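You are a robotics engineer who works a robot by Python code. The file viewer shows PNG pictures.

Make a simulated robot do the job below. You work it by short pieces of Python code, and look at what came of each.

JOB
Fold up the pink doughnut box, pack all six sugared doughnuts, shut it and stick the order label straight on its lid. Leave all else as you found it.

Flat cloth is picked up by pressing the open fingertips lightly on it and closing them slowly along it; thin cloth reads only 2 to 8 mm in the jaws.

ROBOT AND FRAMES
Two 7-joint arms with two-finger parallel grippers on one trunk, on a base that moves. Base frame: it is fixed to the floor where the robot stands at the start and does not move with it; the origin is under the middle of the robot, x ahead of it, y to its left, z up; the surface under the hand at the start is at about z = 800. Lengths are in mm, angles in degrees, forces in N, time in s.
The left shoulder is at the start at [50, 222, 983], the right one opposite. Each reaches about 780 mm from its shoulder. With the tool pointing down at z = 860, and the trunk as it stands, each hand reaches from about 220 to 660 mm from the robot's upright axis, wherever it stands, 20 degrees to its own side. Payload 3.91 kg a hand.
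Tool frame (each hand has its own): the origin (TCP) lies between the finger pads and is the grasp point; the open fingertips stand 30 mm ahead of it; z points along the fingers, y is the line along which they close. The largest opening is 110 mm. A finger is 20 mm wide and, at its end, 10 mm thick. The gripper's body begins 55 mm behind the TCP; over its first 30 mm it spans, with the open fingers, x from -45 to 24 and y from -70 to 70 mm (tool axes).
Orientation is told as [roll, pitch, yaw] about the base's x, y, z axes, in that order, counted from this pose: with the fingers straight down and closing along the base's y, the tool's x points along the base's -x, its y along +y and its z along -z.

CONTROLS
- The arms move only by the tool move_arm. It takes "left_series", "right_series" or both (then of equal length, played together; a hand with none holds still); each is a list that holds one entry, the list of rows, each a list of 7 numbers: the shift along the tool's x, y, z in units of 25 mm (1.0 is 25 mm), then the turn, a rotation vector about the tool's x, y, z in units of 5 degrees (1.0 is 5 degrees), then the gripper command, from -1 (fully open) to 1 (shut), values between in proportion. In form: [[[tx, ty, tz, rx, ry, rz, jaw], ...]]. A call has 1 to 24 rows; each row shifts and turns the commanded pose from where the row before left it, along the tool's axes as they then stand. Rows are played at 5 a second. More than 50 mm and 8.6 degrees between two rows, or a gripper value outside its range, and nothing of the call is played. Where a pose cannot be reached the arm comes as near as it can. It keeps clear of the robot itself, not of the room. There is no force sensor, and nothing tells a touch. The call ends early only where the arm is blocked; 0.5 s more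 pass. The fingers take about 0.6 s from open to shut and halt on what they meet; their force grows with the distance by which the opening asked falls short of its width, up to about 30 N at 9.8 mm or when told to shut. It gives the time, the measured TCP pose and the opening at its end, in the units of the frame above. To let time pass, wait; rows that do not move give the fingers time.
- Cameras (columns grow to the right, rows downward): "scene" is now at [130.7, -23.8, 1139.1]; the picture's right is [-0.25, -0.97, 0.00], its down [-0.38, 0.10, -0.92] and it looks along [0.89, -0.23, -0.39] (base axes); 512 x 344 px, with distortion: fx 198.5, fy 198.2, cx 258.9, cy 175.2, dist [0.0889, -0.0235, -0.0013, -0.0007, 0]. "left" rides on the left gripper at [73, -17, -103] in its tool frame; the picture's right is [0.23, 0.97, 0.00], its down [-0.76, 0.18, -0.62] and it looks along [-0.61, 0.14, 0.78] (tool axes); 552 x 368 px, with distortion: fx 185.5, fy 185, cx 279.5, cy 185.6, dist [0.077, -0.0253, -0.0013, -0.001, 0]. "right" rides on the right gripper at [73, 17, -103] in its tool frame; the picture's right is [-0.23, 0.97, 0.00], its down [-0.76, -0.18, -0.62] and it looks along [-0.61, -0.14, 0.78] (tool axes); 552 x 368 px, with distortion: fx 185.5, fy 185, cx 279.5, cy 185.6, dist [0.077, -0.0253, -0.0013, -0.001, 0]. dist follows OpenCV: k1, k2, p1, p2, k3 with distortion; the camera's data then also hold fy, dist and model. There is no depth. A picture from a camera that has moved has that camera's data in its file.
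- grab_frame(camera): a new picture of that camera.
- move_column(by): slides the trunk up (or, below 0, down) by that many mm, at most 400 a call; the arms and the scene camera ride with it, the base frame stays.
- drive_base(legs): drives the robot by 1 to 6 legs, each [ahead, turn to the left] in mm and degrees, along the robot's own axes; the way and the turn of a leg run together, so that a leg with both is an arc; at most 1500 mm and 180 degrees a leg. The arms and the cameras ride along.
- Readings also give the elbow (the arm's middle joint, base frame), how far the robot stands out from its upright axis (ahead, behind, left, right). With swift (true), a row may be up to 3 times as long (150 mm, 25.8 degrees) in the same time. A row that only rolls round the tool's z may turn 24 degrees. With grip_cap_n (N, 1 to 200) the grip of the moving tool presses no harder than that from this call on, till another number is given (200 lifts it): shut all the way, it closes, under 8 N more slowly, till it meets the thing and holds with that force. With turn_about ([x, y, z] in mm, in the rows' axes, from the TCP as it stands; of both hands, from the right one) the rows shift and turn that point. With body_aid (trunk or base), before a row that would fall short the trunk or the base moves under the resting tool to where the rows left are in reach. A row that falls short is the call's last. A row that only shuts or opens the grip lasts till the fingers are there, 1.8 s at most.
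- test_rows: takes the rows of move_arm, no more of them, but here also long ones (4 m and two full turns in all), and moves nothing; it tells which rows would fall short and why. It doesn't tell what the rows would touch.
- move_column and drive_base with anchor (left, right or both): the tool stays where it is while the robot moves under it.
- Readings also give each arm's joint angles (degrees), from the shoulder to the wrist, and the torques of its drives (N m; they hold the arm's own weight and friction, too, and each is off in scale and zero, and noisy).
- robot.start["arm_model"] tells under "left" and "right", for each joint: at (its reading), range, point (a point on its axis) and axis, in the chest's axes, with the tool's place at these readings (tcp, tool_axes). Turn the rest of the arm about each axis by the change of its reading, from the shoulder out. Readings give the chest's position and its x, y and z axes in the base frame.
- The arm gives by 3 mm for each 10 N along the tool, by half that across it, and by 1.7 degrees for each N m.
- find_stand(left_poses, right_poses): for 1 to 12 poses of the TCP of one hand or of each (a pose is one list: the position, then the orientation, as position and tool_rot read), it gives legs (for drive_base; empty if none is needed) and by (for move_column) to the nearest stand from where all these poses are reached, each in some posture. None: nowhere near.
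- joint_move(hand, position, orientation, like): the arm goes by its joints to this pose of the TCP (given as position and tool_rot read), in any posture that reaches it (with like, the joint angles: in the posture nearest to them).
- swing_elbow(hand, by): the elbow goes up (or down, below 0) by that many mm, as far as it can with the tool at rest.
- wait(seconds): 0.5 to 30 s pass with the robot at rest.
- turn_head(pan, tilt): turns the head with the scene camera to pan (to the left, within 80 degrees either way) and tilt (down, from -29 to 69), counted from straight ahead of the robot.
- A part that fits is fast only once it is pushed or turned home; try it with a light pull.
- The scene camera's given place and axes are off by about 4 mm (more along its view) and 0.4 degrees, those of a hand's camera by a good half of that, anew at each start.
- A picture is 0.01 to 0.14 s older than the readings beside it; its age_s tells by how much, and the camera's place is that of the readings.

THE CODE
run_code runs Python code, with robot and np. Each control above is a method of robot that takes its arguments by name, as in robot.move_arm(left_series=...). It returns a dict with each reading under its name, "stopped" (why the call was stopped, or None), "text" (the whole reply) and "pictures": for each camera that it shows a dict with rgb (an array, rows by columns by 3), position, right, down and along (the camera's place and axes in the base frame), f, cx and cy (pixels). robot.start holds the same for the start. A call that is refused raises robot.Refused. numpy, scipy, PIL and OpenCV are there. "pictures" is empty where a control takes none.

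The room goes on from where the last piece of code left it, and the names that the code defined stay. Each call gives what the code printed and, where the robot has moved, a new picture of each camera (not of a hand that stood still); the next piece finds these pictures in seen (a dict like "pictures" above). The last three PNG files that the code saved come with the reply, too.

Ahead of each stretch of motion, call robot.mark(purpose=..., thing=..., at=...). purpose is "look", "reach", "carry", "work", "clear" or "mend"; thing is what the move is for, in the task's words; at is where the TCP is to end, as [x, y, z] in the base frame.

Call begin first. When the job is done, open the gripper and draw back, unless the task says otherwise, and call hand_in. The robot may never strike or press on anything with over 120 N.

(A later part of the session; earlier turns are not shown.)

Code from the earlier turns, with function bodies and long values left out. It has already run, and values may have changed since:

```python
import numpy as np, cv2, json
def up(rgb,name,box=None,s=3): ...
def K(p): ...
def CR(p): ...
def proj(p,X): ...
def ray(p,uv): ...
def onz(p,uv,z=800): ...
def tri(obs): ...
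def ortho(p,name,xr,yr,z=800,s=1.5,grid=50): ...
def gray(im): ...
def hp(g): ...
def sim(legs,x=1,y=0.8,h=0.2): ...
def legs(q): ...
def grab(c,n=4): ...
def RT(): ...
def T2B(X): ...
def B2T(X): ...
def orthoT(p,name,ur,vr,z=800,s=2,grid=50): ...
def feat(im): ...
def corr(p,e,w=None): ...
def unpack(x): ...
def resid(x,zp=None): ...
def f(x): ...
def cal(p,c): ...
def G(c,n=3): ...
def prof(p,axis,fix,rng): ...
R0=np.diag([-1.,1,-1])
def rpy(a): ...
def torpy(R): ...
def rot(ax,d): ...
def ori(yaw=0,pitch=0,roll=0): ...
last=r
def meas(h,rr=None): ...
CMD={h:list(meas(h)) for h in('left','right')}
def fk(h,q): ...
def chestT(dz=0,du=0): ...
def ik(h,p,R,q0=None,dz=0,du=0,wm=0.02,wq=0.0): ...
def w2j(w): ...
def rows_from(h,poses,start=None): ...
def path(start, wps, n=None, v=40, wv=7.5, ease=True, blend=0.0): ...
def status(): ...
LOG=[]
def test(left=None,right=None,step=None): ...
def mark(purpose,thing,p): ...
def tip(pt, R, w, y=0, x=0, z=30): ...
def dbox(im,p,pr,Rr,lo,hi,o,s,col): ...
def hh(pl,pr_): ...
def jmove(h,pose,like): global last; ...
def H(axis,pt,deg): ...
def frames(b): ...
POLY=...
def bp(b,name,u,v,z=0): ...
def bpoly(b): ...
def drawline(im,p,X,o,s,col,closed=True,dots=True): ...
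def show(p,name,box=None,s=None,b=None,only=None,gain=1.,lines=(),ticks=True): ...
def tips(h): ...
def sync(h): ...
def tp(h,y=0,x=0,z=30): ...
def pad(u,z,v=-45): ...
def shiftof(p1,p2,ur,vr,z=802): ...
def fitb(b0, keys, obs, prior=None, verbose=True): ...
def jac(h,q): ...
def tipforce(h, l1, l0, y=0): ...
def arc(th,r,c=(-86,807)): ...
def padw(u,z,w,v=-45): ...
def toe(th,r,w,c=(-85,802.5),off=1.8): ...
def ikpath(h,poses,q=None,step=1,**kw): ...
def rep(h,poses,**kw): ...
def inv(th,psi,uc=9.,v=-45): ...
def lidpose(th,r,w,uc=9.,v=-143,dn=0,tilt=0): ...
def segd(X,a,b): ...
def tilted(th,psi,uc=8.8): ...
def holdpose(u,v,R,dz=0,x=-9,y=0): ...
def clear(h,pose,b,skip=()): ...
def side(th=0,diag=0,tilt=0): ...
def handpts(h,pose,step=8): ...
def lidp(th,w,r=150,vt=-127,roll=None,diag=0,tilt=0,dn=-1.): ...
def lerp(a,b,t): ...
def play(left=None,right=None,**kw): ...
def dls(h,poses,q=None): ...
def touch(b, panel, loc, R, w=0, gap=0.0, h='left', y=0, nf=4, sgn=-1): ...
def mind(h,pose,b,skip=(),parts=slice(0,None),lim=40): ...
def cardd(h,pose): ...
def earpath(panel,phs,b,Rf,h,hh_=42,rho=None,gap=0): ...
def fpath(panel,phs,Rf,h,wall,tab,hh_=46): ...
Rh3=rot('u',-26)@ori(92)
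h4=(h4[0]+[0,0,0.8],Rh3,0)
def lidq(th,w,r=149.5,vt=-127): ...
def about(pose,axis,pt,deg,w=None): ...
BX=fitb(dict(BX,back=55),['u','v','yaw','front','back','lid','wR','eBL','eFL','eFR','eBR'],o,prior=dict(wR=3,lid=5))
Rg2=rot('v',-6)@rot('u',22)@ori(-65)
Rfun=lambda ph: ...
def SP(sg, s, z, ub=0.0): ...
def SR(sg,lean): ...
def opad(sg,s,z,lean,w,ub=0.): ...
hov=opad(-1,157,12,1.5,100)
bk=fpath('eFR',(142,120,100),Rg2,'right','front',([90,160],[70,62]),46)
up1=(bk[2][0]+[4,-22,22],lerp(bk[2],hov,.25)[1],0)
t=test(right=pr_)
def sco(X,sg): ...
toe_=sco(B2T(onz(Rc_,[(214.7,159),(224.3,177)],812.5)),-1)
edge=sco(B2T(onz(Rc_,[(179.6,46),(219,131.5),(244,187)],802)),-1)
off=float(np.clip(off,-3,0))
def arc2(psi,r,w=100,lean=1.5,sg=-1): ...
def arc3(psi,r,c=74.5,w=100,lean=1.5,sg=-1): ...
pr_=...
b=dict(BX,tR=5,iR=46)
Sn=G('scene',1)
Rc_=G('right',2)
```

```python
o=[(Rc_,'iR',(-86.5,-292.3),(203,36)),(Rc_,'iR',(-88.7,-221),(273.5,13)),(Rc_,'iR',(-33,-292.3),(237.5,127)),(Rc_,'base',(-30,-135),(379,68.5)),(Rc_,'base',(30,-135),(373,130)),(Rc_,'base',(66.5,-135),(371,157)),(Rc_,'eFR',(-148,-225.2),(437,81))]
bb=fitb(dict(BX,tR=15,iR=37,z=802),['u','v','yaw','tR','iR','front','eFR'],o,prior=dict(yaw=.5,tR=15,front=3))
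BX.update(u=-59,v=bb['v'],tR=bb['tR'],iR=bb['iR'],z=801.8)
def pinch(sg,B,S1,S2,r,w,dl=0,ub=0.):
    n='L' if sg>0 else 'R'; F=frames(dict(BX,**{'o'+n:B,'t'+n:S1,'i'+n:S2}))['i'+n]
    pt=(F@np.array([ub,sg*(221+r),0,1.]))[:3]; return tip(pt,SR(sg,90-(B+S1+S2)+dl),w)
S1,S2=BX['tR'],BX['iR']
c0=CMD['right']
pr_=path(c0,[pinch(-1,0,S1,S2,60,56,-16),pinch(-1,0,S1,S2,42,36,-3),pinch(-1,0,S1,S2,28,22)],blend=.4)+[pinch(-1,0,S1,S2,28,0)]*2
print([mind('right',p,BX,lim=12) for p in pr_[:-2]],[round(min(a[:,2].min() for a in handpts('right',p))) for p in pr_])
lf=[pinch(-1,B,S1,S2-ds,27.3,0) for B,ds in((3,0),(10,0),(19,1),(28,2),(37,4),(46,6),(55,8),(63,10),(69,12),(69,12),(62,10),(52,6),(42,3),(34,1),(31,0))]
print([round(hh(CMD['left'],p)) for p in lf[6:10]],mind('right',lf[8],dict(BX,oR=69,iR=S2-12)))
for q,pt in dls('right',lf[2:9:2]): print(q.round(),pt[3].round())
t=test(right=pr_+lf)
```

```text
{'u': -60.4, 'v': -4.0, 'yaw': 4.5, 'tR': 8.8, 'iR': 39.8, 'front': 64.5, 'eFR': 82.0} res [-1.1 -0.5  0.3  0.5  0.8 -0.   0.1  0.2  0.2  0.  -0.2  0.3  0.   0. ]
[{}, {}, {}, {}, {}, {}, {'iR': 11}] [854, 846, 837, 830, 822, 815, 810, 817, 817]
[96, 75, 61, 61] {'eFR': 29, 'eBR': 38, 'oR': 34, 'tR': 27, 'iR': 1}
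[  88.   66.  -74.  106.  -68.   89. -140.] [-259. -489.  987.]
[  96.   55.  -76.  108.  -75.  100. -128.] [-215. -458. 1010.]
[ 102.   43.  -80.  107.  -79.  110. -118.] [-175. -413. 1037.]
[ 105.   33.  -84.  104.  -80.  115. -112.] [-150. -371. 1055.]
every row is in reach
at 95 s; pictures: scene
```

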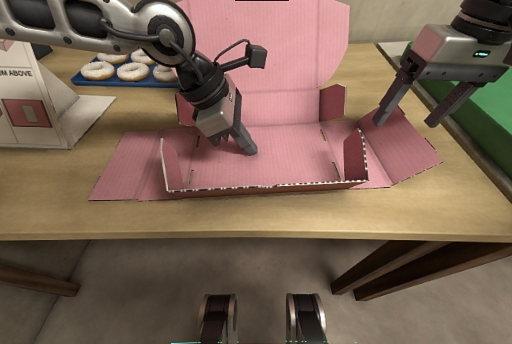

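```python
CMD['right'][0]=CMD['right'][0]+[-1.2,-1.8,0]
mark("reach","right side wall",pr_[-1][0]); play(right=pr_,quiet=True); print(last['right_width'])
mark("work","right side wall, fold it up",lf[8][0]); play(right=lf[:10],quiet=True)
b=dict(BX,oR=69,iR=S2-12); Sn=G('scene',1); show(Sn,'a.png',(200,0,512,230),b=b); status()
play(right=lf[10:])
b=dict(BX,oR=31); Sn=G('scene',1); Rc_=G('right',1); show(Sn,'b.png',(60,0,512,230),b=b); show(Rc_,'c.png',b=b,gain=1.2)
```

```text
2.1
left p [-56.5  28.  833.6] rpy [ 0.7 26.1 92.4] w 0.0 | meas-cmd [1.2 0.9 5.1] [-0.1 -0.3  0.3] q [ 113   33 -112  110  -65   50  -22] elb [-168.  366. 1072.]
right p [ -49.  -155.3  932. ] rpy [-16.1  -0.3   3.9] w 2.1 | meas-cmd [-0.7  1.4 -0. ] [-0.5 -0.3 -0.1] q [ 114   33  -95  104  -75  108 -114] elb [-161. -370. 1089.]
t 100.6 chest [-455.   -6.  981.] stopped None
left p [-56.5  28.  833.7] rpy [ 0.6 26.1 92.4] w 0.0 | meas-cmd [1.2 0.9 5.2] [-0.1 -0.3  0.3] q [ 112   33 -113  110  -65   50  -22] elb [-169.  372. 1074.]
right p [ -44.2 -220.8  900.2] rpy [ 9.9 -0.4  4. ] w 2.1 | meas-cmd [-0.4  1.9 -0.1] [-0.5 -0.4  0. ] q [ 108   58  -93  108  -70   91 -131] elb [-231. -466. 1038.]
t 101.9 chest [-457.   -7.  985.] stopped None
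at 102 s; pictures: scene, right, a.png, b.png, c.png
```

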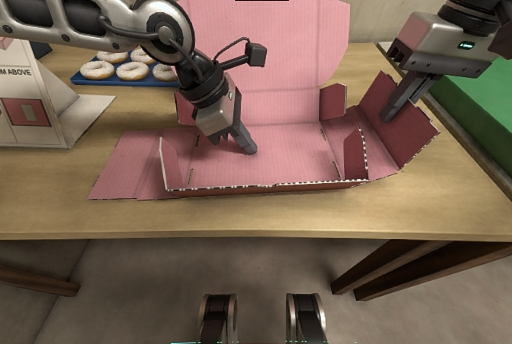

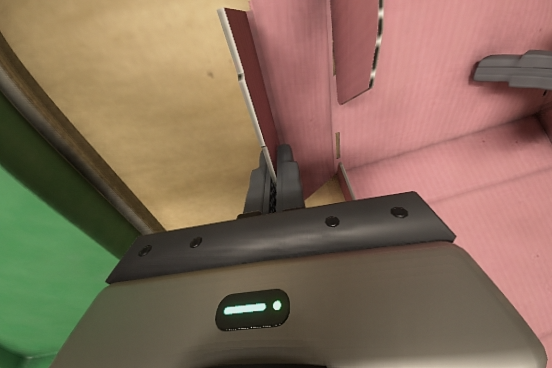

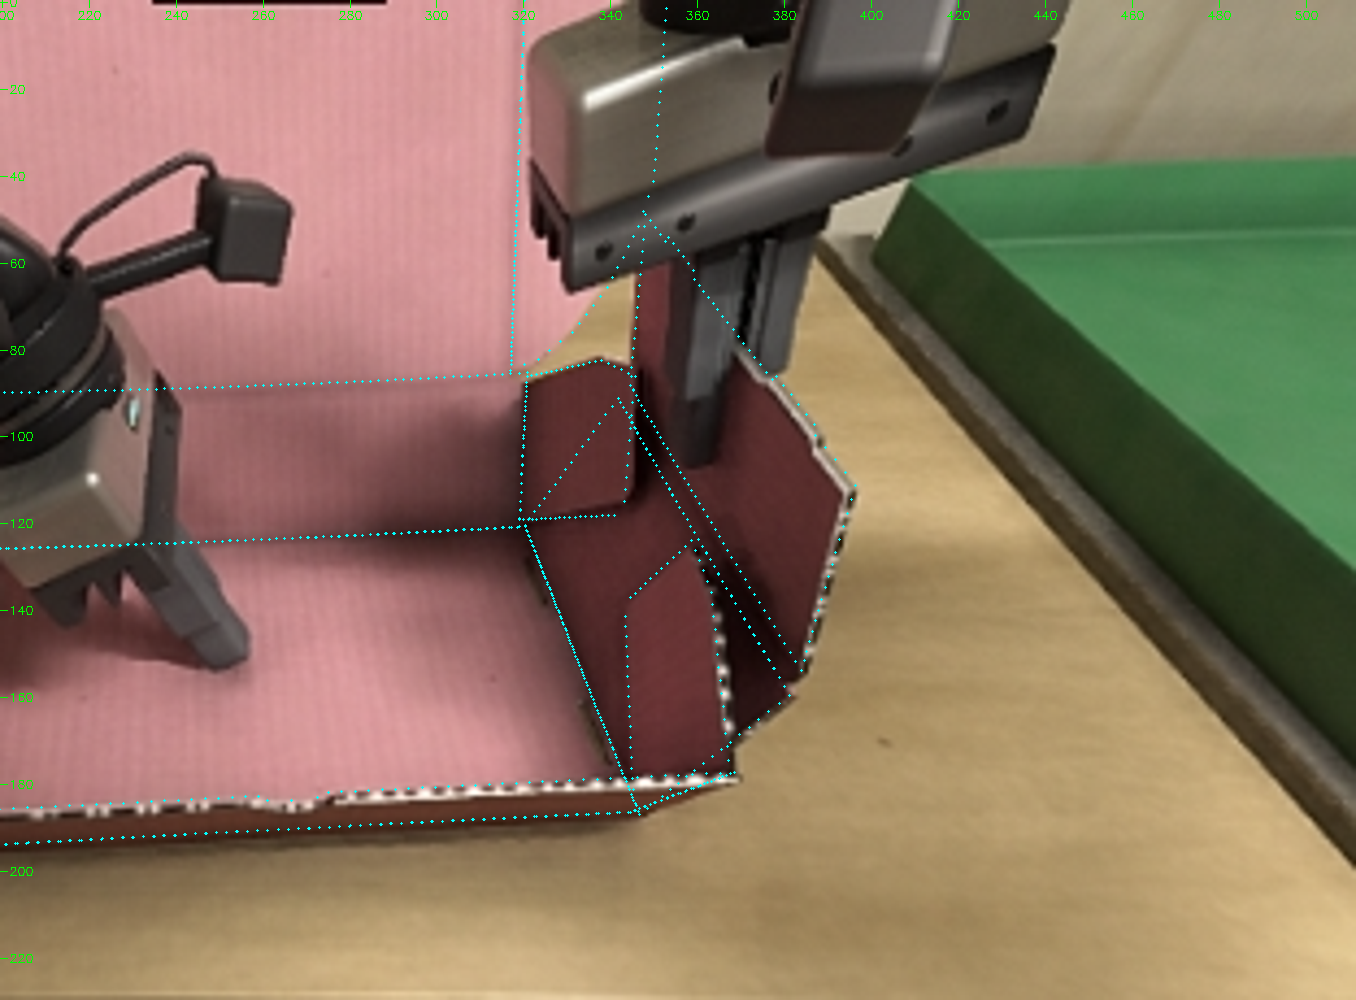

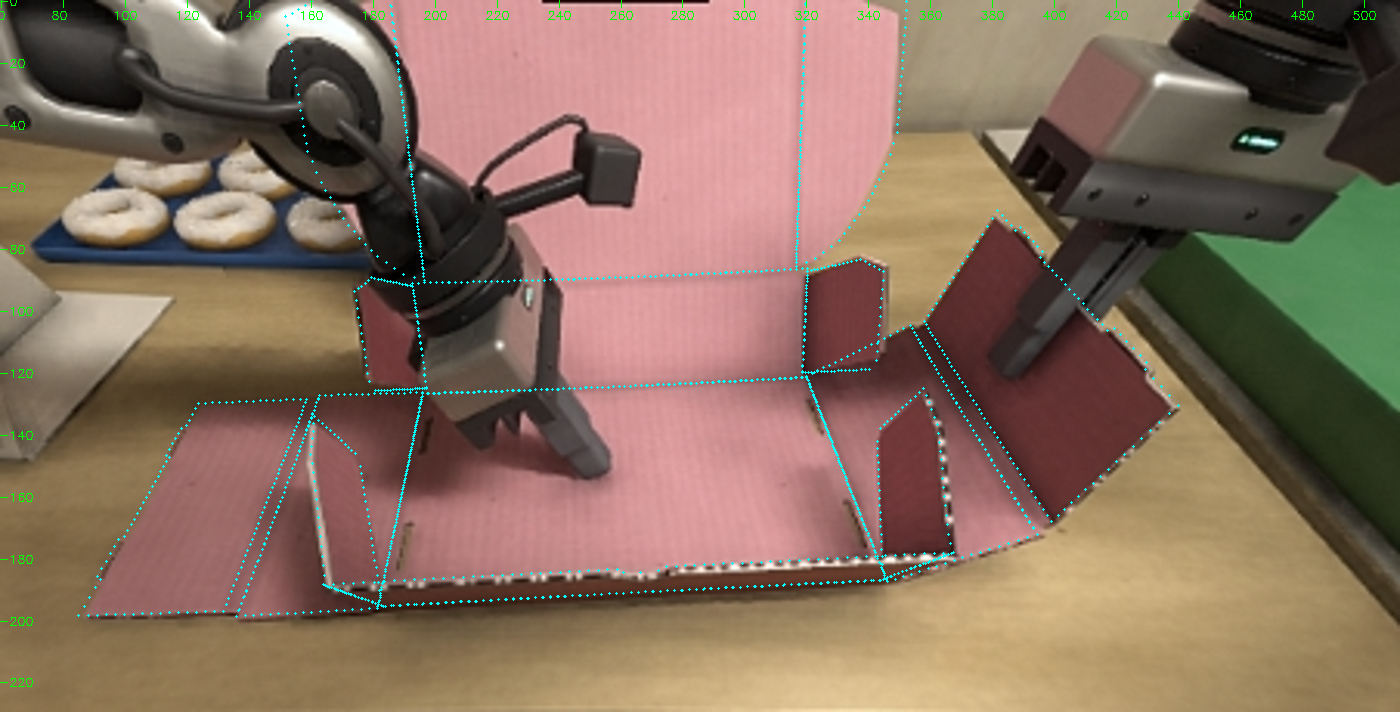

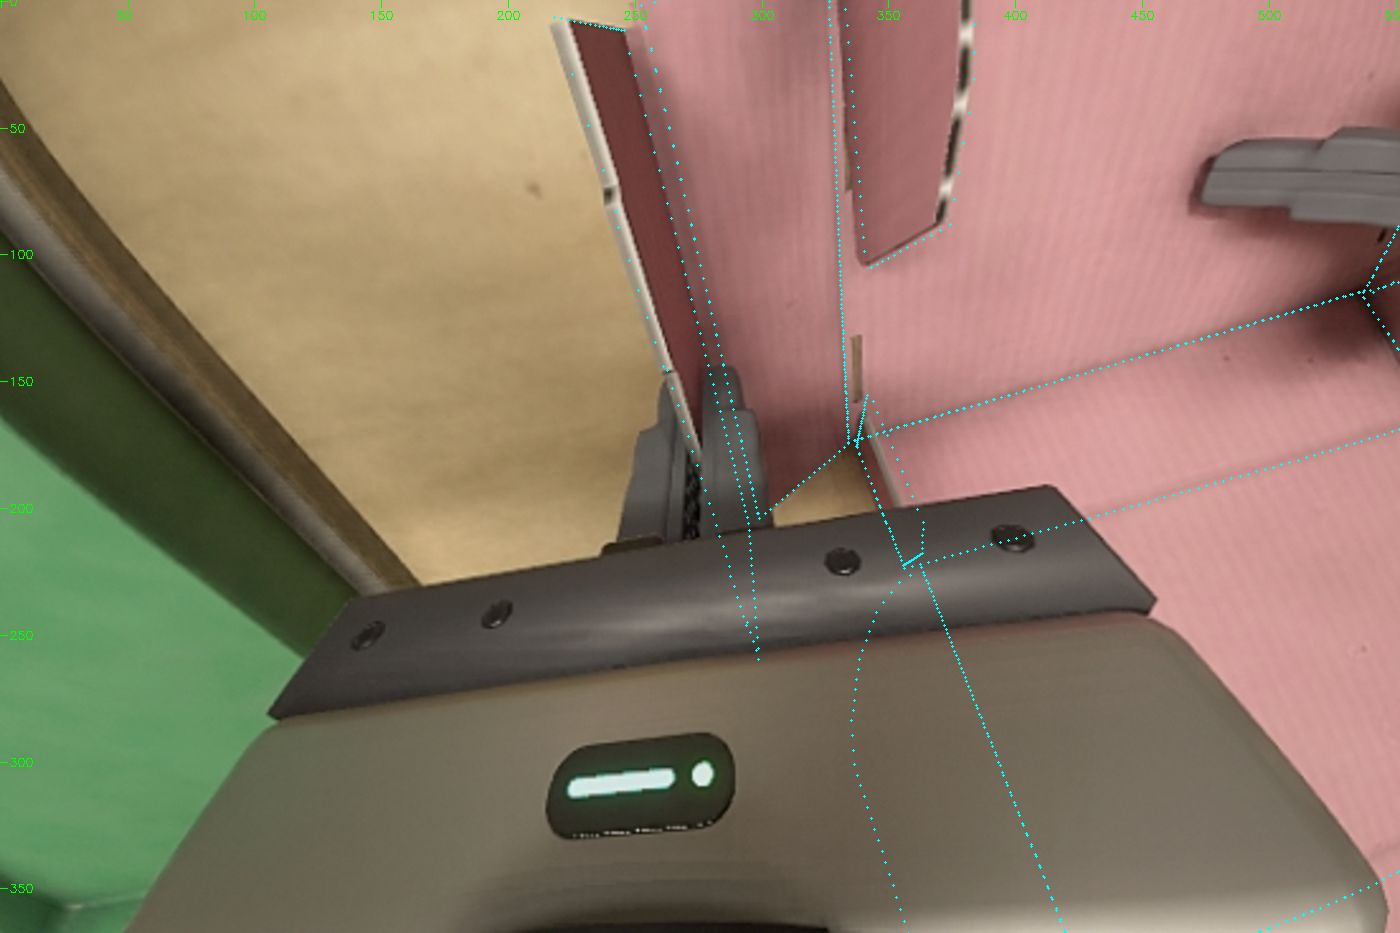

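```python
status()
print(BX)
print(POLY)
```

```text
left p [-56.5  28.  833.7] rpy [ 0.6 26.1 92.4] w 0.0 | meas-cmd [1.2 0.9 5.2] [-0.1 -0.3  0.3] q [ 112   33 -113  110  -65   50  -22] elb [-169.  372. 1074.]
right p [ -44.2 -220.8  900.2] rpy [ 9.9 -0.4  4. ] w 2.1 | meas-cmd [-0.4  1.9 -0.1] [-0.5 -0.4  0. ] q [ 108   58  -93  108  -70   91 -131] elb [-231. -466. 1038.]
t 101.9 chest [-457.   -7.  985.] stopped None
{'u': -59, 'v': -3.966153452100385, 'yaw': 3.9736644882643777, 'z': 801.8, 'front': 65, 'back': 53, 'lid': -3, 'flap': 0.0, 'eFL': 80.18919446020267, 'eFR': 84, 'eBL': 83.34451296395835, 'eBR': 80, 'oL': 0.0, 'tL': 0.0, 'iL': 0.0, 'oR': 0.0, 'tR': 8.830080906250041, 'iR': 39.75059116924021, 'wL': 0, 'wR': 0, 'pitch': 0.0, 'roll': 0.0}
{'base': [(-91.3, -141), (91.3, -141), (91.3, 141), (-91.3, 141)], 'front': [(-91.3, -137.7), (-164.5, -137.7), (-164.5, -11), (-157, -8), (-154, 0), (-157, 8), (-164.5, 11), (-164.5, 137.7), (-91.3, 137.7)], 'back': [(91.3, -137.7), (164.3, -137.7), (164.3, 137.7), (91.3, 137.7)], 'lid': [(164.3, -129.5), (344.5, -129.5), (344.5, 129.5), (164.3, 129.5)], 'flap': [(344.5, -126), (392, -125), (405, -118), (410.5, -104), (410.5, 104), (405, 118), (392, 125), (344.5, 126)], 'eFL': [(-94.8, 137.7), (-94.8, 219), (-100, 225.2), (-148, 225.2), (-158.5, 201), (-162.5, 137.7)], 'eBL': [(94.8, 137.7), (94.8, 219), (100, 225.2), (148, 225.2), (158.5, 201), (162.5, 137.7)], 'oL': [(-92.5, 141), (-92.5, 213.2), (92.5, 213.2), (92.5, 141)], 'tL': [(-88.7, 213.2), (-88.7, 221), (88.7, 221), (88.7, 213.2)], 'iL': [(-88.7, 221), (-86.5, 292.3), (-63, 292.3), (-61, 294.5), (-35, 294.5), (-33, 292.3), (33, 292.3), (35, 294.5), (61, 294.5), (63, 292.3), (86.5, 292.3), (88.7, 221)], 'wL': [(166, 129.5), (170, 143), (181, 159), (200, 175), (225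, 188), (243, 193.5), (314, 193.5), (326, 168), (336, 129.5)], 'eFR': [(-94.8, -137.7), (-94.8, -219), (-100, -225.2), (-148, -225.2), (-158.5, -201), (-162.5, -137.7)], 'eBR': [(94.8, -137.7), (94.8, -219), (100, -225.2), (148, -225.2), (158.5, -201), (162.5, -137.7)], 'oR': [(-92.5, -141), (-92.5, -213.2), (92.5, -213.2), (92.5, -141)], 'tR': [(-88.7, -213.2), (-88.7, -221), (88.7, -221), (88.7, -213.2)], 'iR': [(-88.7, -221), (-86.5, -292.3), (-63, -292.3), (-61, -294.5), (-35, -294.5), (-33, -292.3), (33, -292.3), (35, -294.5), (61, -294.5), (63, -292.3), (86.5, -292.3), (88.7, -221)], 'wR': [(166, -129.5), (170, -143), (181, -159), (200, -175), (225, -188), (243, -193.5), (314, -193.5), (326, -168), (336, -129.5)]}
at 102 s; pictures: none, as the robot has not moved
```

```python
BX['oR']=31
Sx=G('scene'); Lx=G('left'); Rx=G('right')
show(Sx,'s.png',s=2.5,b=BX); show(Lx,'l.png',s=2.2,b=BX); show(Rx,'r.png',s=2.2,b=BX)
```

```text
at 102 s; pictures: s.png, l.png, r.png
```

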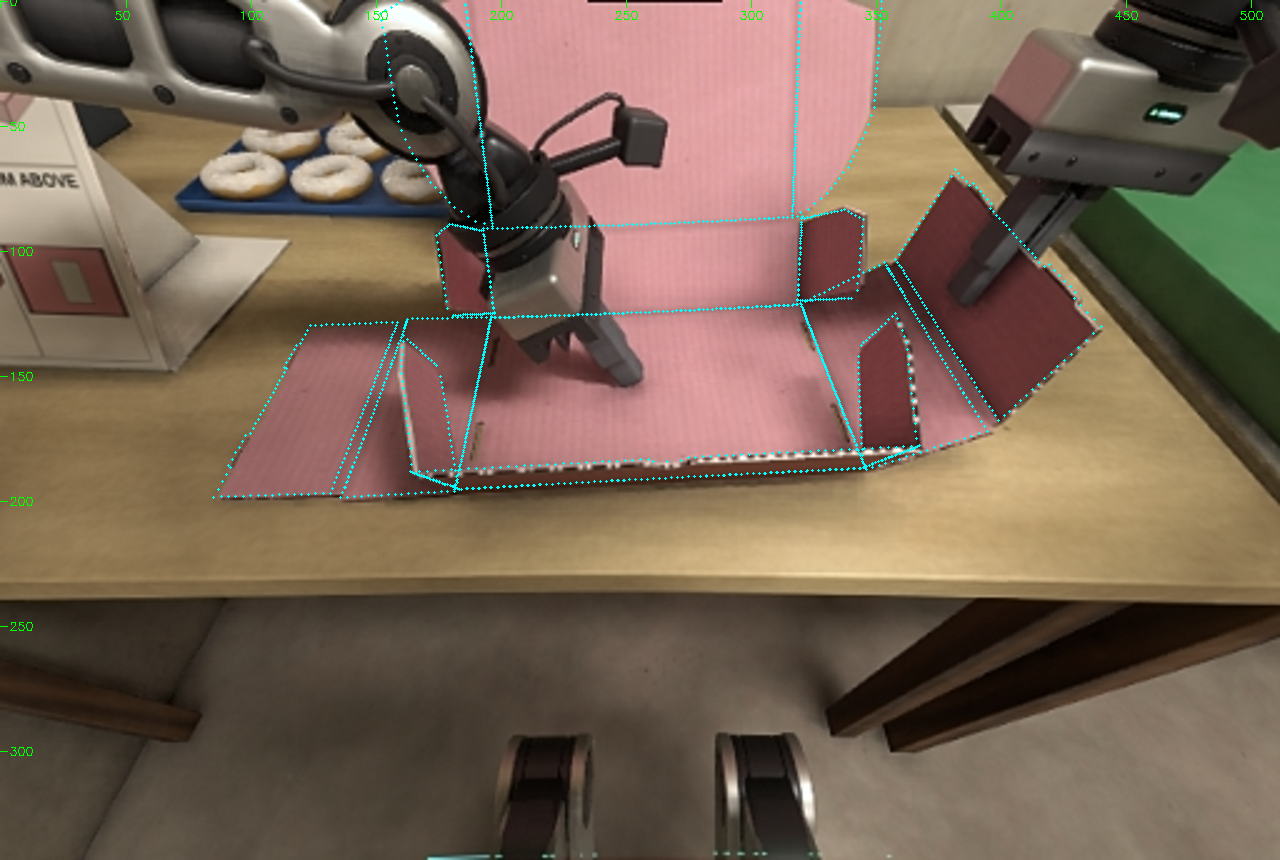

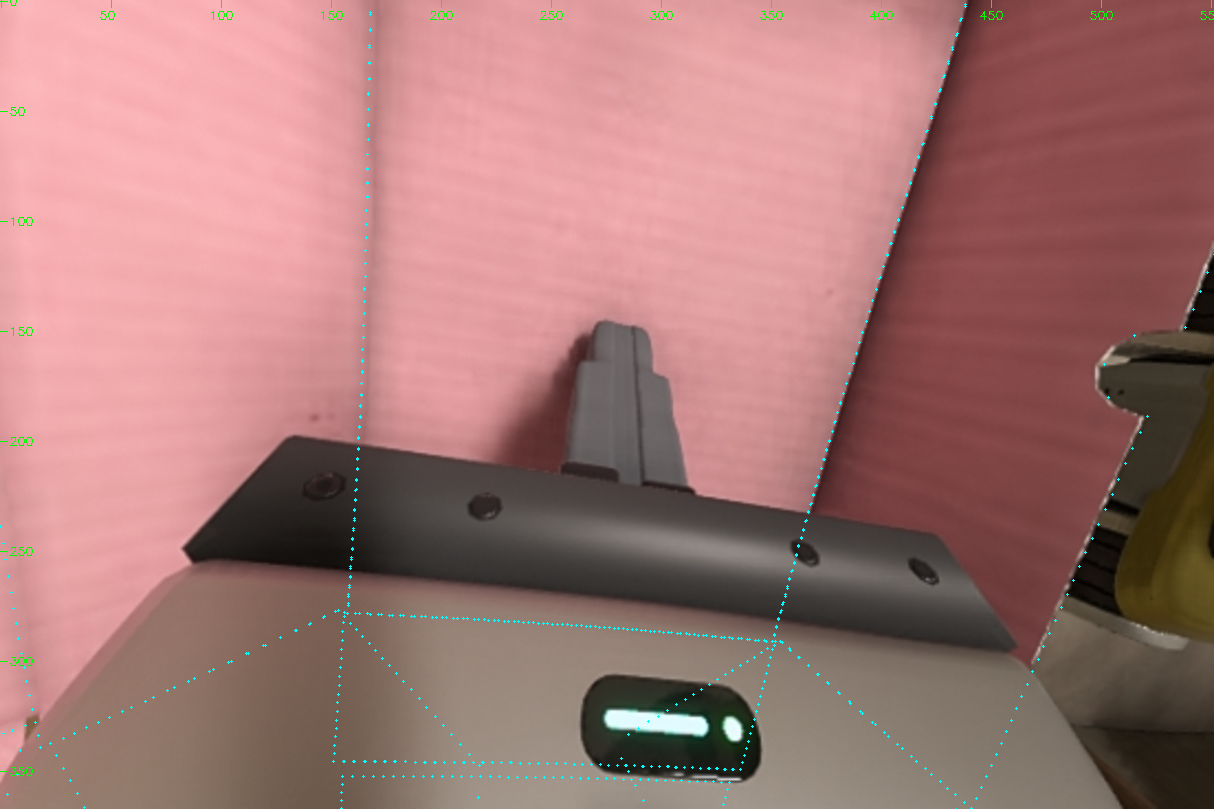

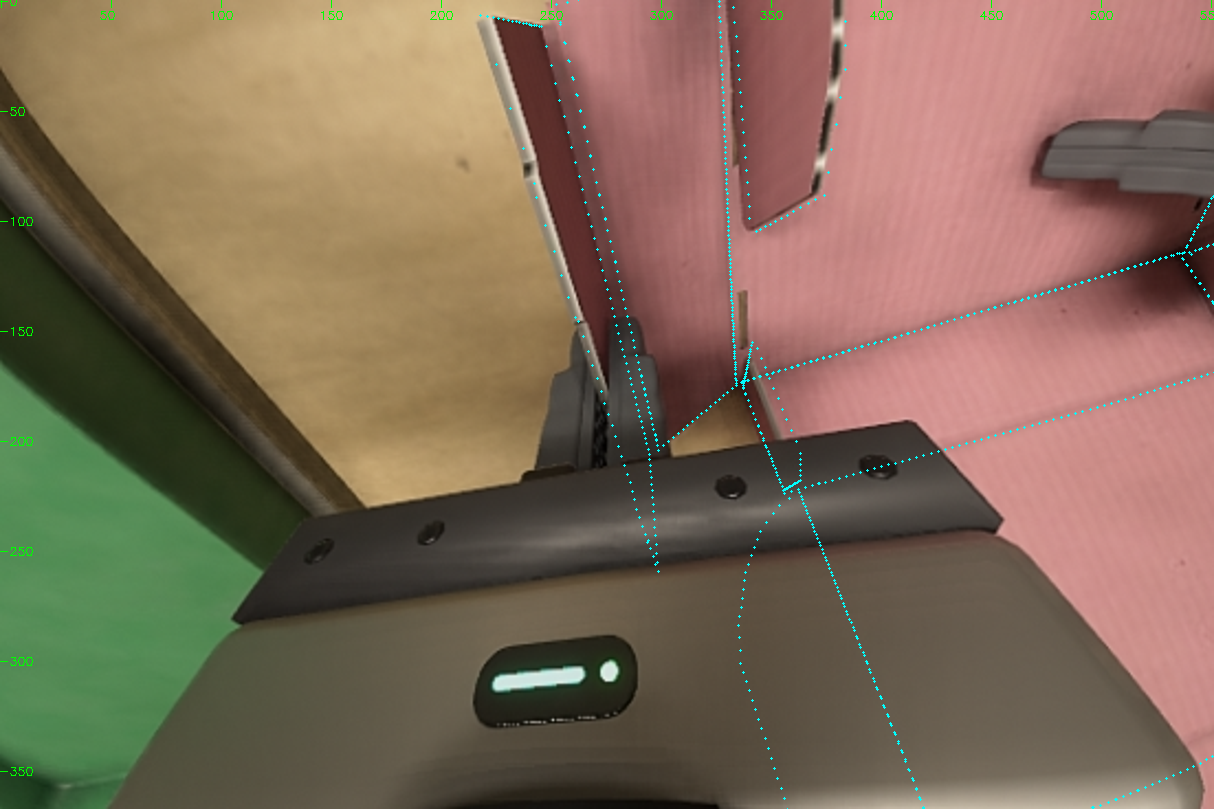

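```python
def BP(b,x): return (frames(b)['base']@np.r_[x,1.])[:3]
def toB(b,X): F=frames(b)['base']; return (np.atleast_2d(X)-F[:3,3])@F[:3,:3]
def earpt(b,panel,d):
    # point of the ear's top edge, d mm from its wall, in the box frame
    h=np.interp(d,[0,63.3,87.5],[162.5,158.5,148]); t=1 if panel[1]=='B' else -1; s=1 if panel[-1]=='L' else -1
    return toB(b,(frames(b)[panel]@np.array([t*h,s*(137.7+d),0,1.]))[:3])[0]
def earhold(b,fr,bk,dz=0,dB=73,dF=73):
    b=dict(b,front=fr,back=bk); T=[]
    for panel,d,t in(('eBL',dB,1),('eFL',dF,-1)):
        o=earpt(b,panel,d); E=np.array([earpt(b,panel,x) for x in np.linspace(50,87.5,76)])
        ui=o[0]-t*9.5; m=(E[:,0]*t>=ui*t-1e-6)&(E[:,0]*t<=o[0]*t+.3)
        T.append(np.array([ui,o[1],E[m,2].max()+dz]))
    c=(T[0]+T[1])/2; d=T[0]-T[1]; w=np.hypot(d[0],d[2]); til=np.degrees(np.arctan2(d[2],d[0]))
    R=rot('z',b['yaw'])@rot('v',-til)@ori(90)
    return tip(BP(b,c),R,w)
for f,k in((65,53),(70,61),(76,70),(82,79),(88,88)):
    p=earhold(BX,f,k); print(f,k,p[0].round(1),torpy(p[1]).round(1),round(p[2],1))
e0=earhold(BX,65,53); hov=(e0[0]+[0,0,12],e0[1],e0[2])
c=CMD['left']
w1=(c[0]+[0,22,62],lerp(c,hov,.45)[1],45.); w2=(hov[0]+[0,-40,6],lerp(c,hov,.9)[1],95.)
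PL=path(tuple(c),[w1,w2,hov],blend=.6,v=36)
print(len(PL))
for p,(q,pt) in zip(PL,dls('left',PL)): print(p[0].round(),round(p[2]),mind('left',p,BX,skip=('base',),lim=30),cardd('left',p),round(hh(p,tuple(CMD['right']))),q.round(),pt[3].round())
e1=earhold(BX,88,88); print(mind('left',e1,dict(BX,front=88,back=88),lim=60),mind('right',tuple(CMD['right']),dict(BX,front=88,back=88),lim=60))
print([ (q.round(),pt[3].round()) for q,pt in dls('left',PL+path(hov,[e1]))][-1])
```

```text
65 53 [-62.4 144.3 923.6] [-4.6  0.  94. ] 105.4
70 61 [-65.3 144.1 919.1] [-4.9  0.  94. ] 85.0
76 70 [-67.9 143.9 912.9] [-5.  0. 94.] 62.7
82 79 [-69.9 143.8 905.7] [-4.5  0.  94. ] 42.1
88 88 [-69.6 143.8 897.3] [-0.  0. 94.] 23.6
7
[-58.  32. 841.] 9 {} 218 149 [ 114.   33. -113.  110.  -64.   53.  -22.] [-172.  364. 1085.]
[-58.  41. 867.] 28 {} 227 149 [ 119.   32. -112.  109.  -63.   59.  -20.] [-178.  360. 1105.]
[-58.  56. 895.] 50 {} 235 157 [ 124.   31. -112.  108.  -61.   66.  -20.] [-188.  356. 1126.]
[-60.  80. 919.] 73 {} 234 174 [ 128.   32. -112.  108.  -60.   73.  -20.] [-201.  361. 1141.]
[-62. 106. 937.] 95 {} 223 192 [ 132.   33. -113.  108.  -59.   79.  -21.] [-214.  366. 1152.]
[-62. 131. 938.] 102 {'eFL': 15, 'eBL': 13} 201 213 [ 133.   37. -114.  109.  -61.   81.  -23.] [-224.  381. 1149.]
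[-62. 144. 936.] 105 {'eFL': 12, 'eBL': 12} 189 224 [ 134.   38. -115.  110.  -62.   82.  -24.] [-229.  388. 1147.]
{'lid': 44, 'flap': 59, 'eFL': 2, 'eBL': 2, 'wL': 44} {'eFR': 58, 'eBR': 52, 'oR': 34, 'tR': 27, 'iR': 1, 'wR': 57}
(array([ 129.,   38., -117.,  112.,  -62.,   79.,  -23.]), array([-217.,  388., 1132.]))
at 102 s; pictures: none, as the robot has not moved
```

```python
mark('reach','left ears of the box, to hold both walls upright',e0[0])
play(left=PL)
Sx=G('scene'); Lx=G('left')
show(Sx,'s.png',box=(90,20,330,220),b=BX,lines=[np.vstack([t,t[:1]]) for t in tips('left')]); show(Lx,'l.png',s=2.4,b=BX,lines=[np.vstack([t,t[:1]]) for t in tips('left')])
```

```text
left p [-62.2 143.7 936.9] rpy [-4.4 -0.1 94.2] w 105.3 | meas-cmd [ 0.2 -0.7  1.3] [0.1 0.2 0.2] q [ 133   38 -114  110  -61   82  -24] elb [-228.  388. 1147.]
right p [ -42.6 -221.1  897.6] rpy [10.4  0.   4. ] w 2.1 | meas-cmd [ 1.2  1.6 -2.7] [-0. -0.  0.] q [ 108   58  -93  108  -70   91 -131] elb [-231. -467. 1038.]
t 104.4 chest [-455.   -6.  983.] stopped None
at 104 s; pictures: scene, left, s.png, l.png
```

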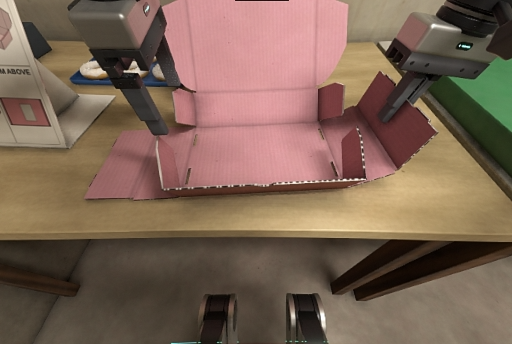

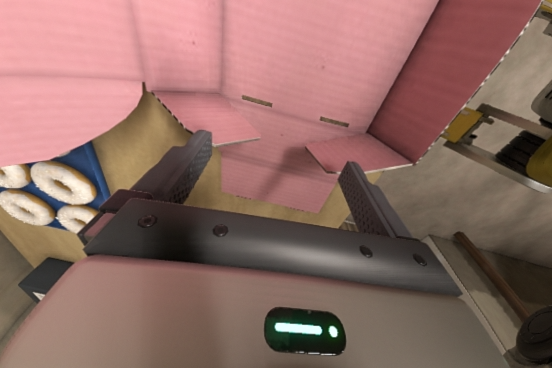

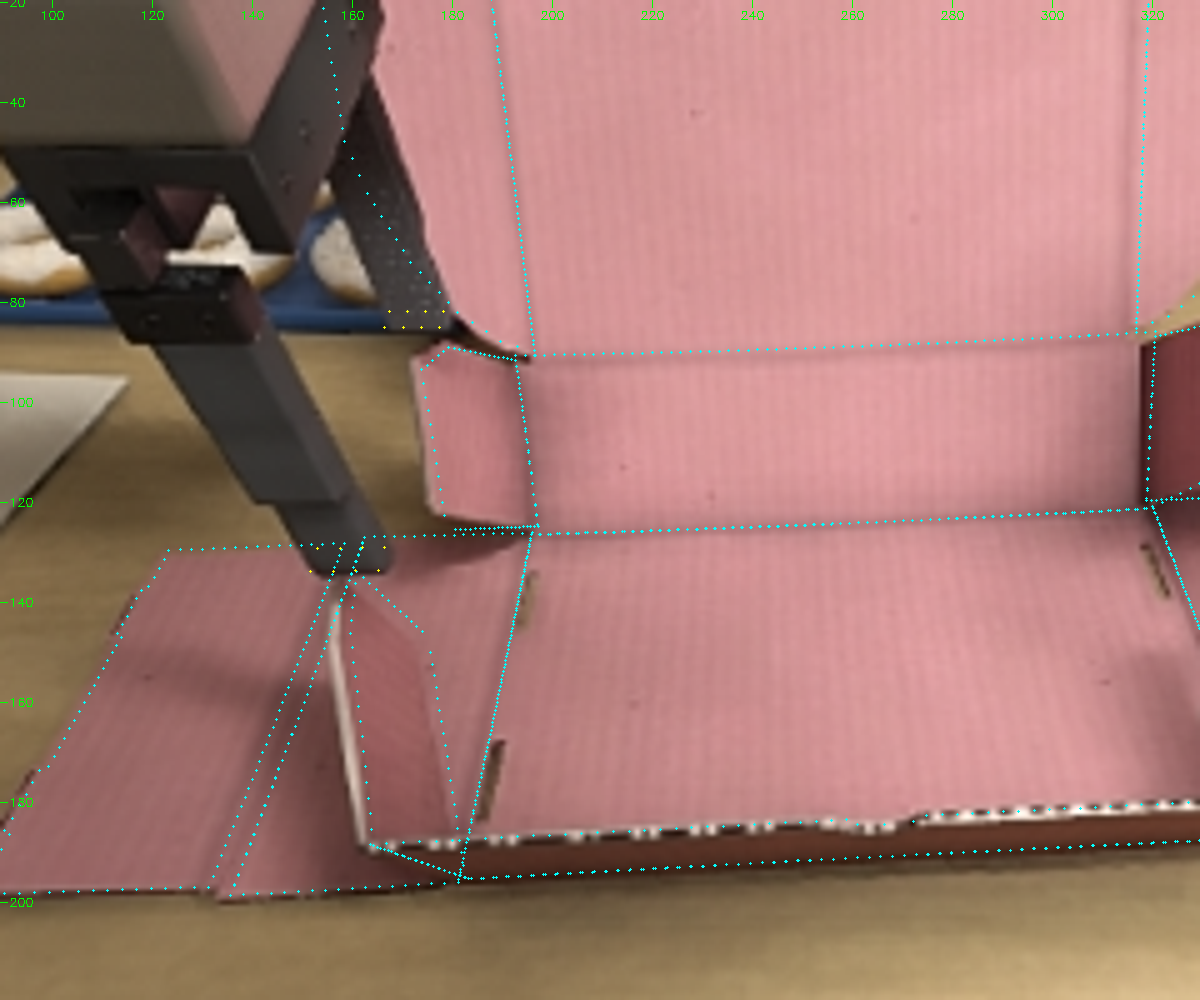

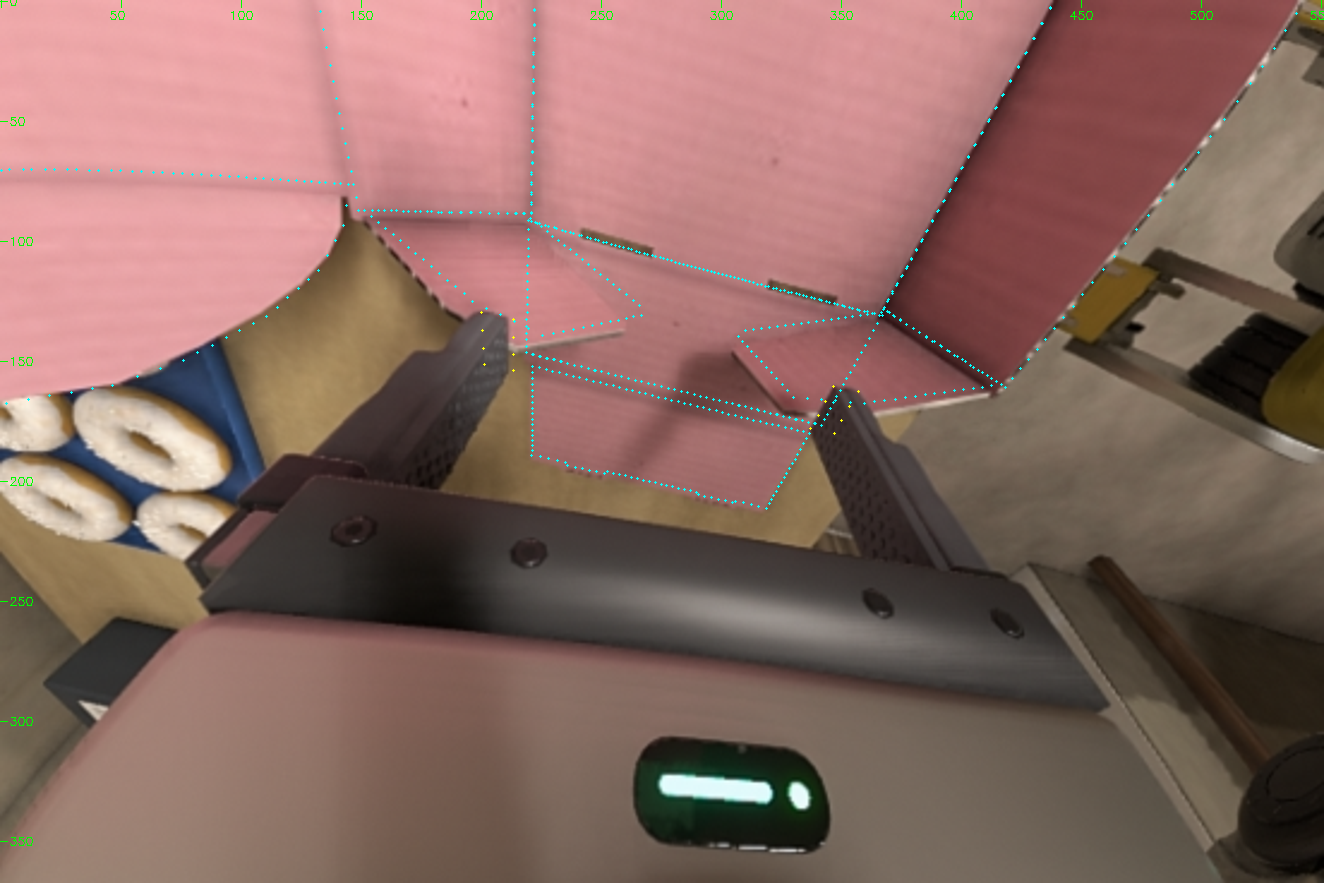

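```python
show(Lx,'l1.png',box=(130,65,290,175),s=8,b=None,gain=1.2)
show(Lx,'l2.png',box=(290,100,440,200),s=8,b=None,gain=1.3)
show(Sx,'s1.png',box=(140,70,220,205),s=8,b=None,gain=1.3)
```

```text
at 104 s; pictures: l1.png, l2.png, s1.png
```

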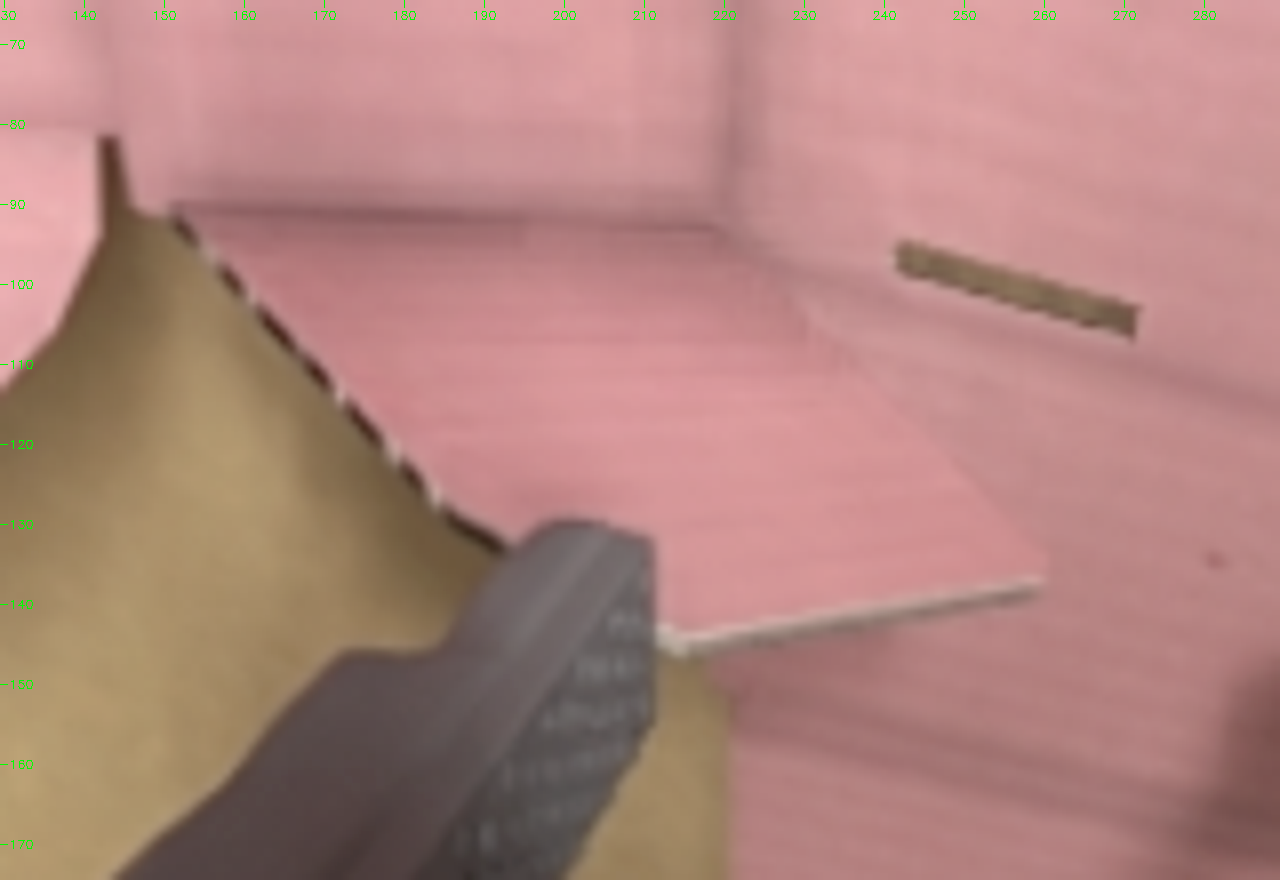

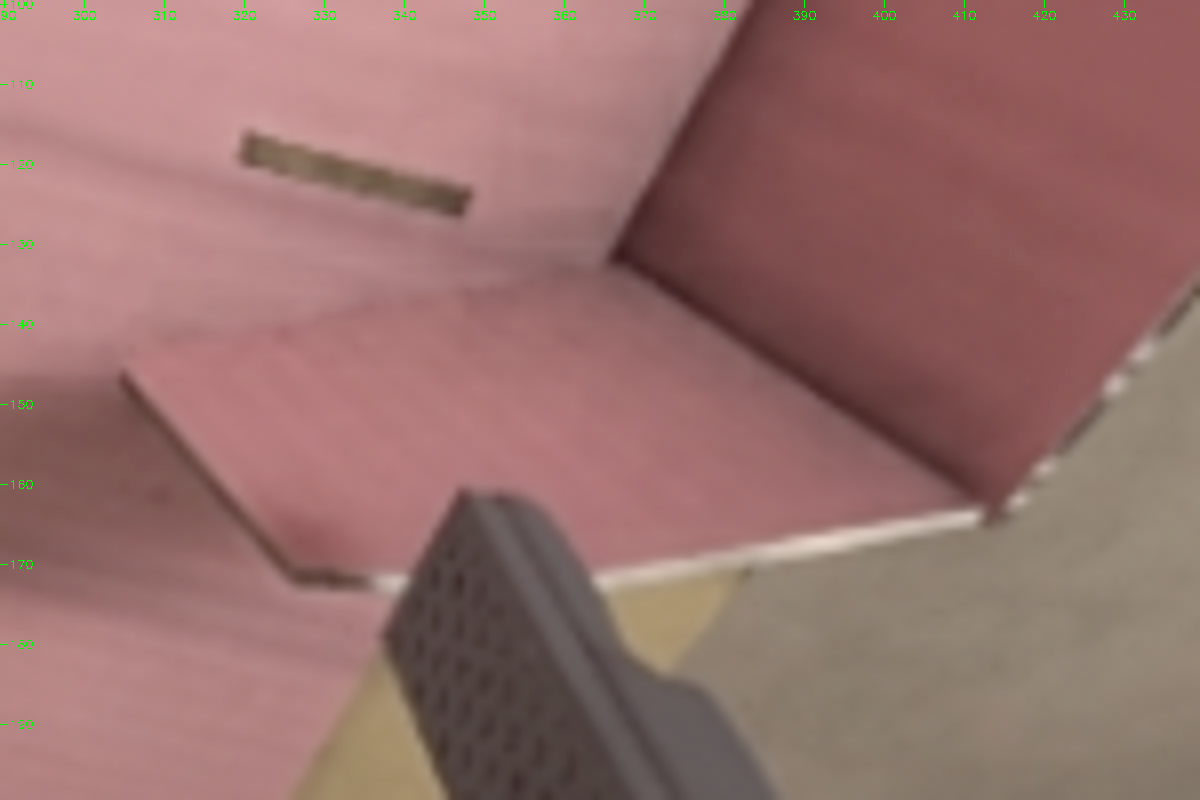

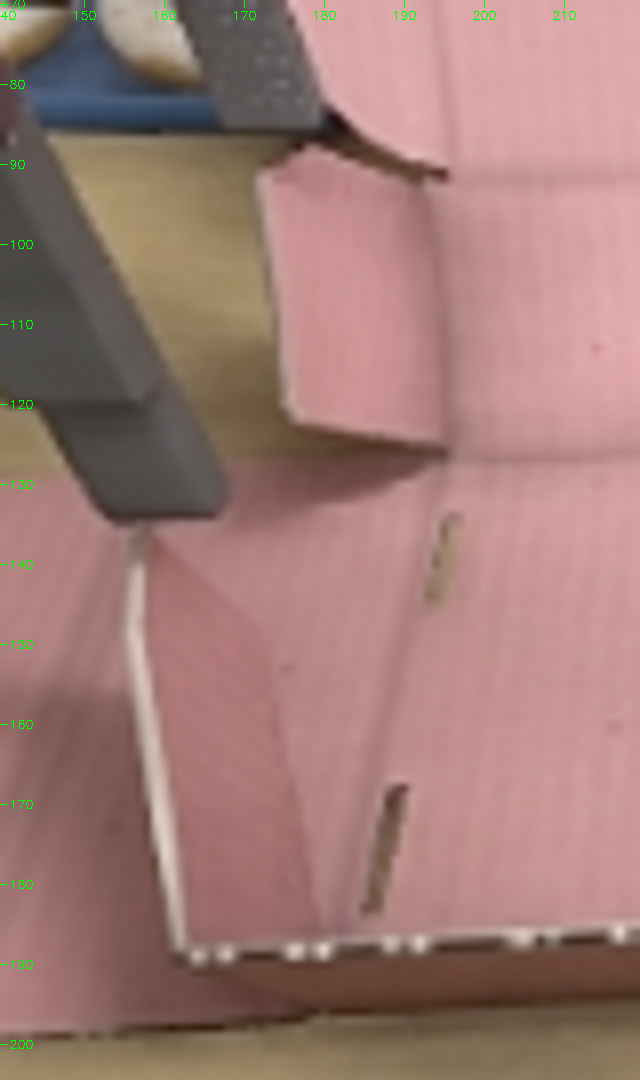

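```python
obs=[(Lx,'base',(48,135,-1),(256.5,100.5)),(Lx,'base',(-48,135,-1),(334,121.3)),
 (Lx,'eBL',(148,225.2),(214.5,145)),(Lx,'eBL',(100,225.2),(259.5,138)),(Lx,'eBL',(158.5,201),(185,128)),(Lx,'eBL',(162.5,137.7),(151.3,91.5)),
 (Lx,'eFL',(-148,225.2),(326.3,171.7)),(Lx,'eFL',(-100,225.2),(305,146.7)),(Lx,'eFL',(-162.5,137.7),(413,164)),
 (Sx,'base',(48,135,-1),(194.7,139.5)),(Sx,'base',(-48,135,-1),(187.5,175.7)),
 (Sx,'eBL',(148,225.2),(172.3,91.5)),(Sx,'eBL',(100,225.2),(175.5,121)),(Sx,'eBL',(158.5,201),(178.5,87.3)),
 (Sx,'eFL',(-158.5,201),(156.2,147.5)),(Sx,'eFL',(-162.5,137.7),(162,188.5)),(Sx,'eFL',(-100,225.2),(173,150))]
b1=fitb(BX,['u','v','yaw','front','back','eFL','eBL'],obs,prior=dict(yaw=1))
b2=fitb(BX,['u','v','yaw','front','back','eFL','eBL'],obs[:9],prior=dict(yaw=1))
b3=fitb(BX,['u','v','yaw','front','back','eFL','eBL'],obs[9:],prior=dict(yaw=1))
for b in(b1,b2,b3):
    e=earhold(b,b['front'],b['back']); e1=earhold(b,88,88); print(e[0].round(1),torpy(e[1]).round(1),round(e[2],1),e1[0].round(1))
```

```text
{'u': -59.2, 'v': 0.4, 'yaw': 4.2, 'front': 66.1, 'back': 48.0, 'eFL': 77.6, 'eBL': 82.9} res [ 1.4  0.3 -0.1 -0.5 -0.2 -0.9  0.6 -1.4  2.   0.8 -1.1 -0.7  0.  -0.4  0.2 -0.7  0.4 -0.9 -0.7  0.5 -0.7  0.  -1.4 -2.1 -0.5 -2.6 -1.6 -0.8 -1.4 -1.1 -0.9
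 -0.4 -3.6 -3.2]
{'u': -59.6, 'v': 1.0, 'yaw': 4.1, 'front': 66.0, 'back': 47.6, 'eFL': 77.7, 'eBL': 82.8} res [ 1.5  0.7 -0.2  0.1 -1.  -0.2  0.1 -0.6  1.4  1.3 -1.1 -0.5 -0.1  0.2  0.1 -0.2  0.  -0.2]
{'u': -63.2, 'v': -2.2, 'yaw': 3.8, 'front': 67.8, 'back': 49.2, 'eFL': 78.3, 'eBL': 82.8} res [ 0.3  1.5  0.1  1.4 -0.2 -0.1  0.6 -0.4 -0.5  0.8  0.8 -0.5 -0.2 -0.1 -1.4 -1.7]
[-59.4 150.8 924.1] [-6.   0.  94.2] 112.9 [-70.8 150.  897.3]
[-59.3 151.5 924.1] [-6.   0.  94.1] 113.6 [-71.  150.6 897.3]
[-62.3 147.9 923.2] [-6.7  0.  93.8] 108.2 [-73.7 147.1 897.3]
at 104 s; pictures: none, as the robot has not moved
```

```python
BL=dict(b2); BX.update({k:b1[k] for k in('u','yaw','front','back','eFL','eBL')}); BX['v']=-1.0
offL=meas('left')[0]-CMD['left'][0]
def cor(p,off): return (p[0]-off,p[1],p[2])
ts=np.array([0,.06,.17,.29,.41,.53,.65,.77,.88,.96,1.])
PE=[cor(earhold(BL,66+(87-66)*t,47.6+(87-47.6)*t,dz=np.interp(t,[0,.2,.7,1],[-.7,-1.5,-1.2,-.4]),dB=74.5,dF=76.5),offL) for t in ts]
pre=(PE[0][0]+[0,0,5],PE[0][1],PE[0][2])
for p in PE: print(p[0].round(1),torpy(p[1]).round(1),round(p[2],1))
mark('work','front and back walls of the box, drawn upright by their ears',PE[-1][0])
l0=dict(LOG[-1])
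play(left=[pre]+PE)
BX.update(front=87,back=87); BL.update(front=87,back=87)
Sx=G('scene'); Lx=G('left'); Rx=G('right')
show(Sx,'s.png',box=(100,0,460,220),b=BX); show(Lx,'l.png',s=2.4,b=BL); show(Rx,'r.png',s=2.4,b=BX)
```

```text
[-58.7 152.7 922.4] [-6.6  0.  94.1] 108.5
[-59.9 152.6 921.2] [-7.   0.  94.1] 102.7
[-62.  152.4 918.6] [-7.5  0.  94.1] 92.2
[-64.3 152.3 915.9] [-8.   0.  94.1] 80.9
[-66.3 152.1 912.9] [-8.2 -0.  94.1] 69.8
[-68.3 152.  909.8] [-8.3  0.  94.1] 59.2
[-70.1 151.8 906.5] [-8.4  0.  94.1] 48.9
[-71.5 151.7 903. ] [-7.8  0.  94.1] 39.1
[-72.1 151.7 899.7] [-6.3  0.  94.1] 30.5
[-71.8 151.7 897.2] [-4.   0.  94.1] 24.5
[-71.3 151.7 895.8] [-2.2  0.  94.1] 21.7
left p [-71.7 150.5 896. ] rpy [-1.9  0.1 94.5] w 21.8 | meas-cmd [-0.4 -1.3  0.2] [-0.1  0.3  0.4] q [ 129   40 -116  114  -64   79  -22] elb [-222.  396. 1128.]
right p [ -42.6 -221.2  897.6] rpy [10.5 -0.2  3.8] w 2.1 | meas-cmd [ 1.2  1.5 -2.7] [ 0.1 -0.2 -0.2] q [ 108   58  -93  108  -70   91 -131] elb [-228. -468. 1037.]
t 107.2 chest [-455.   -6.  983.] stopped None
at 107 s; pictures: scene, left, s.png, l.png, r.png
```

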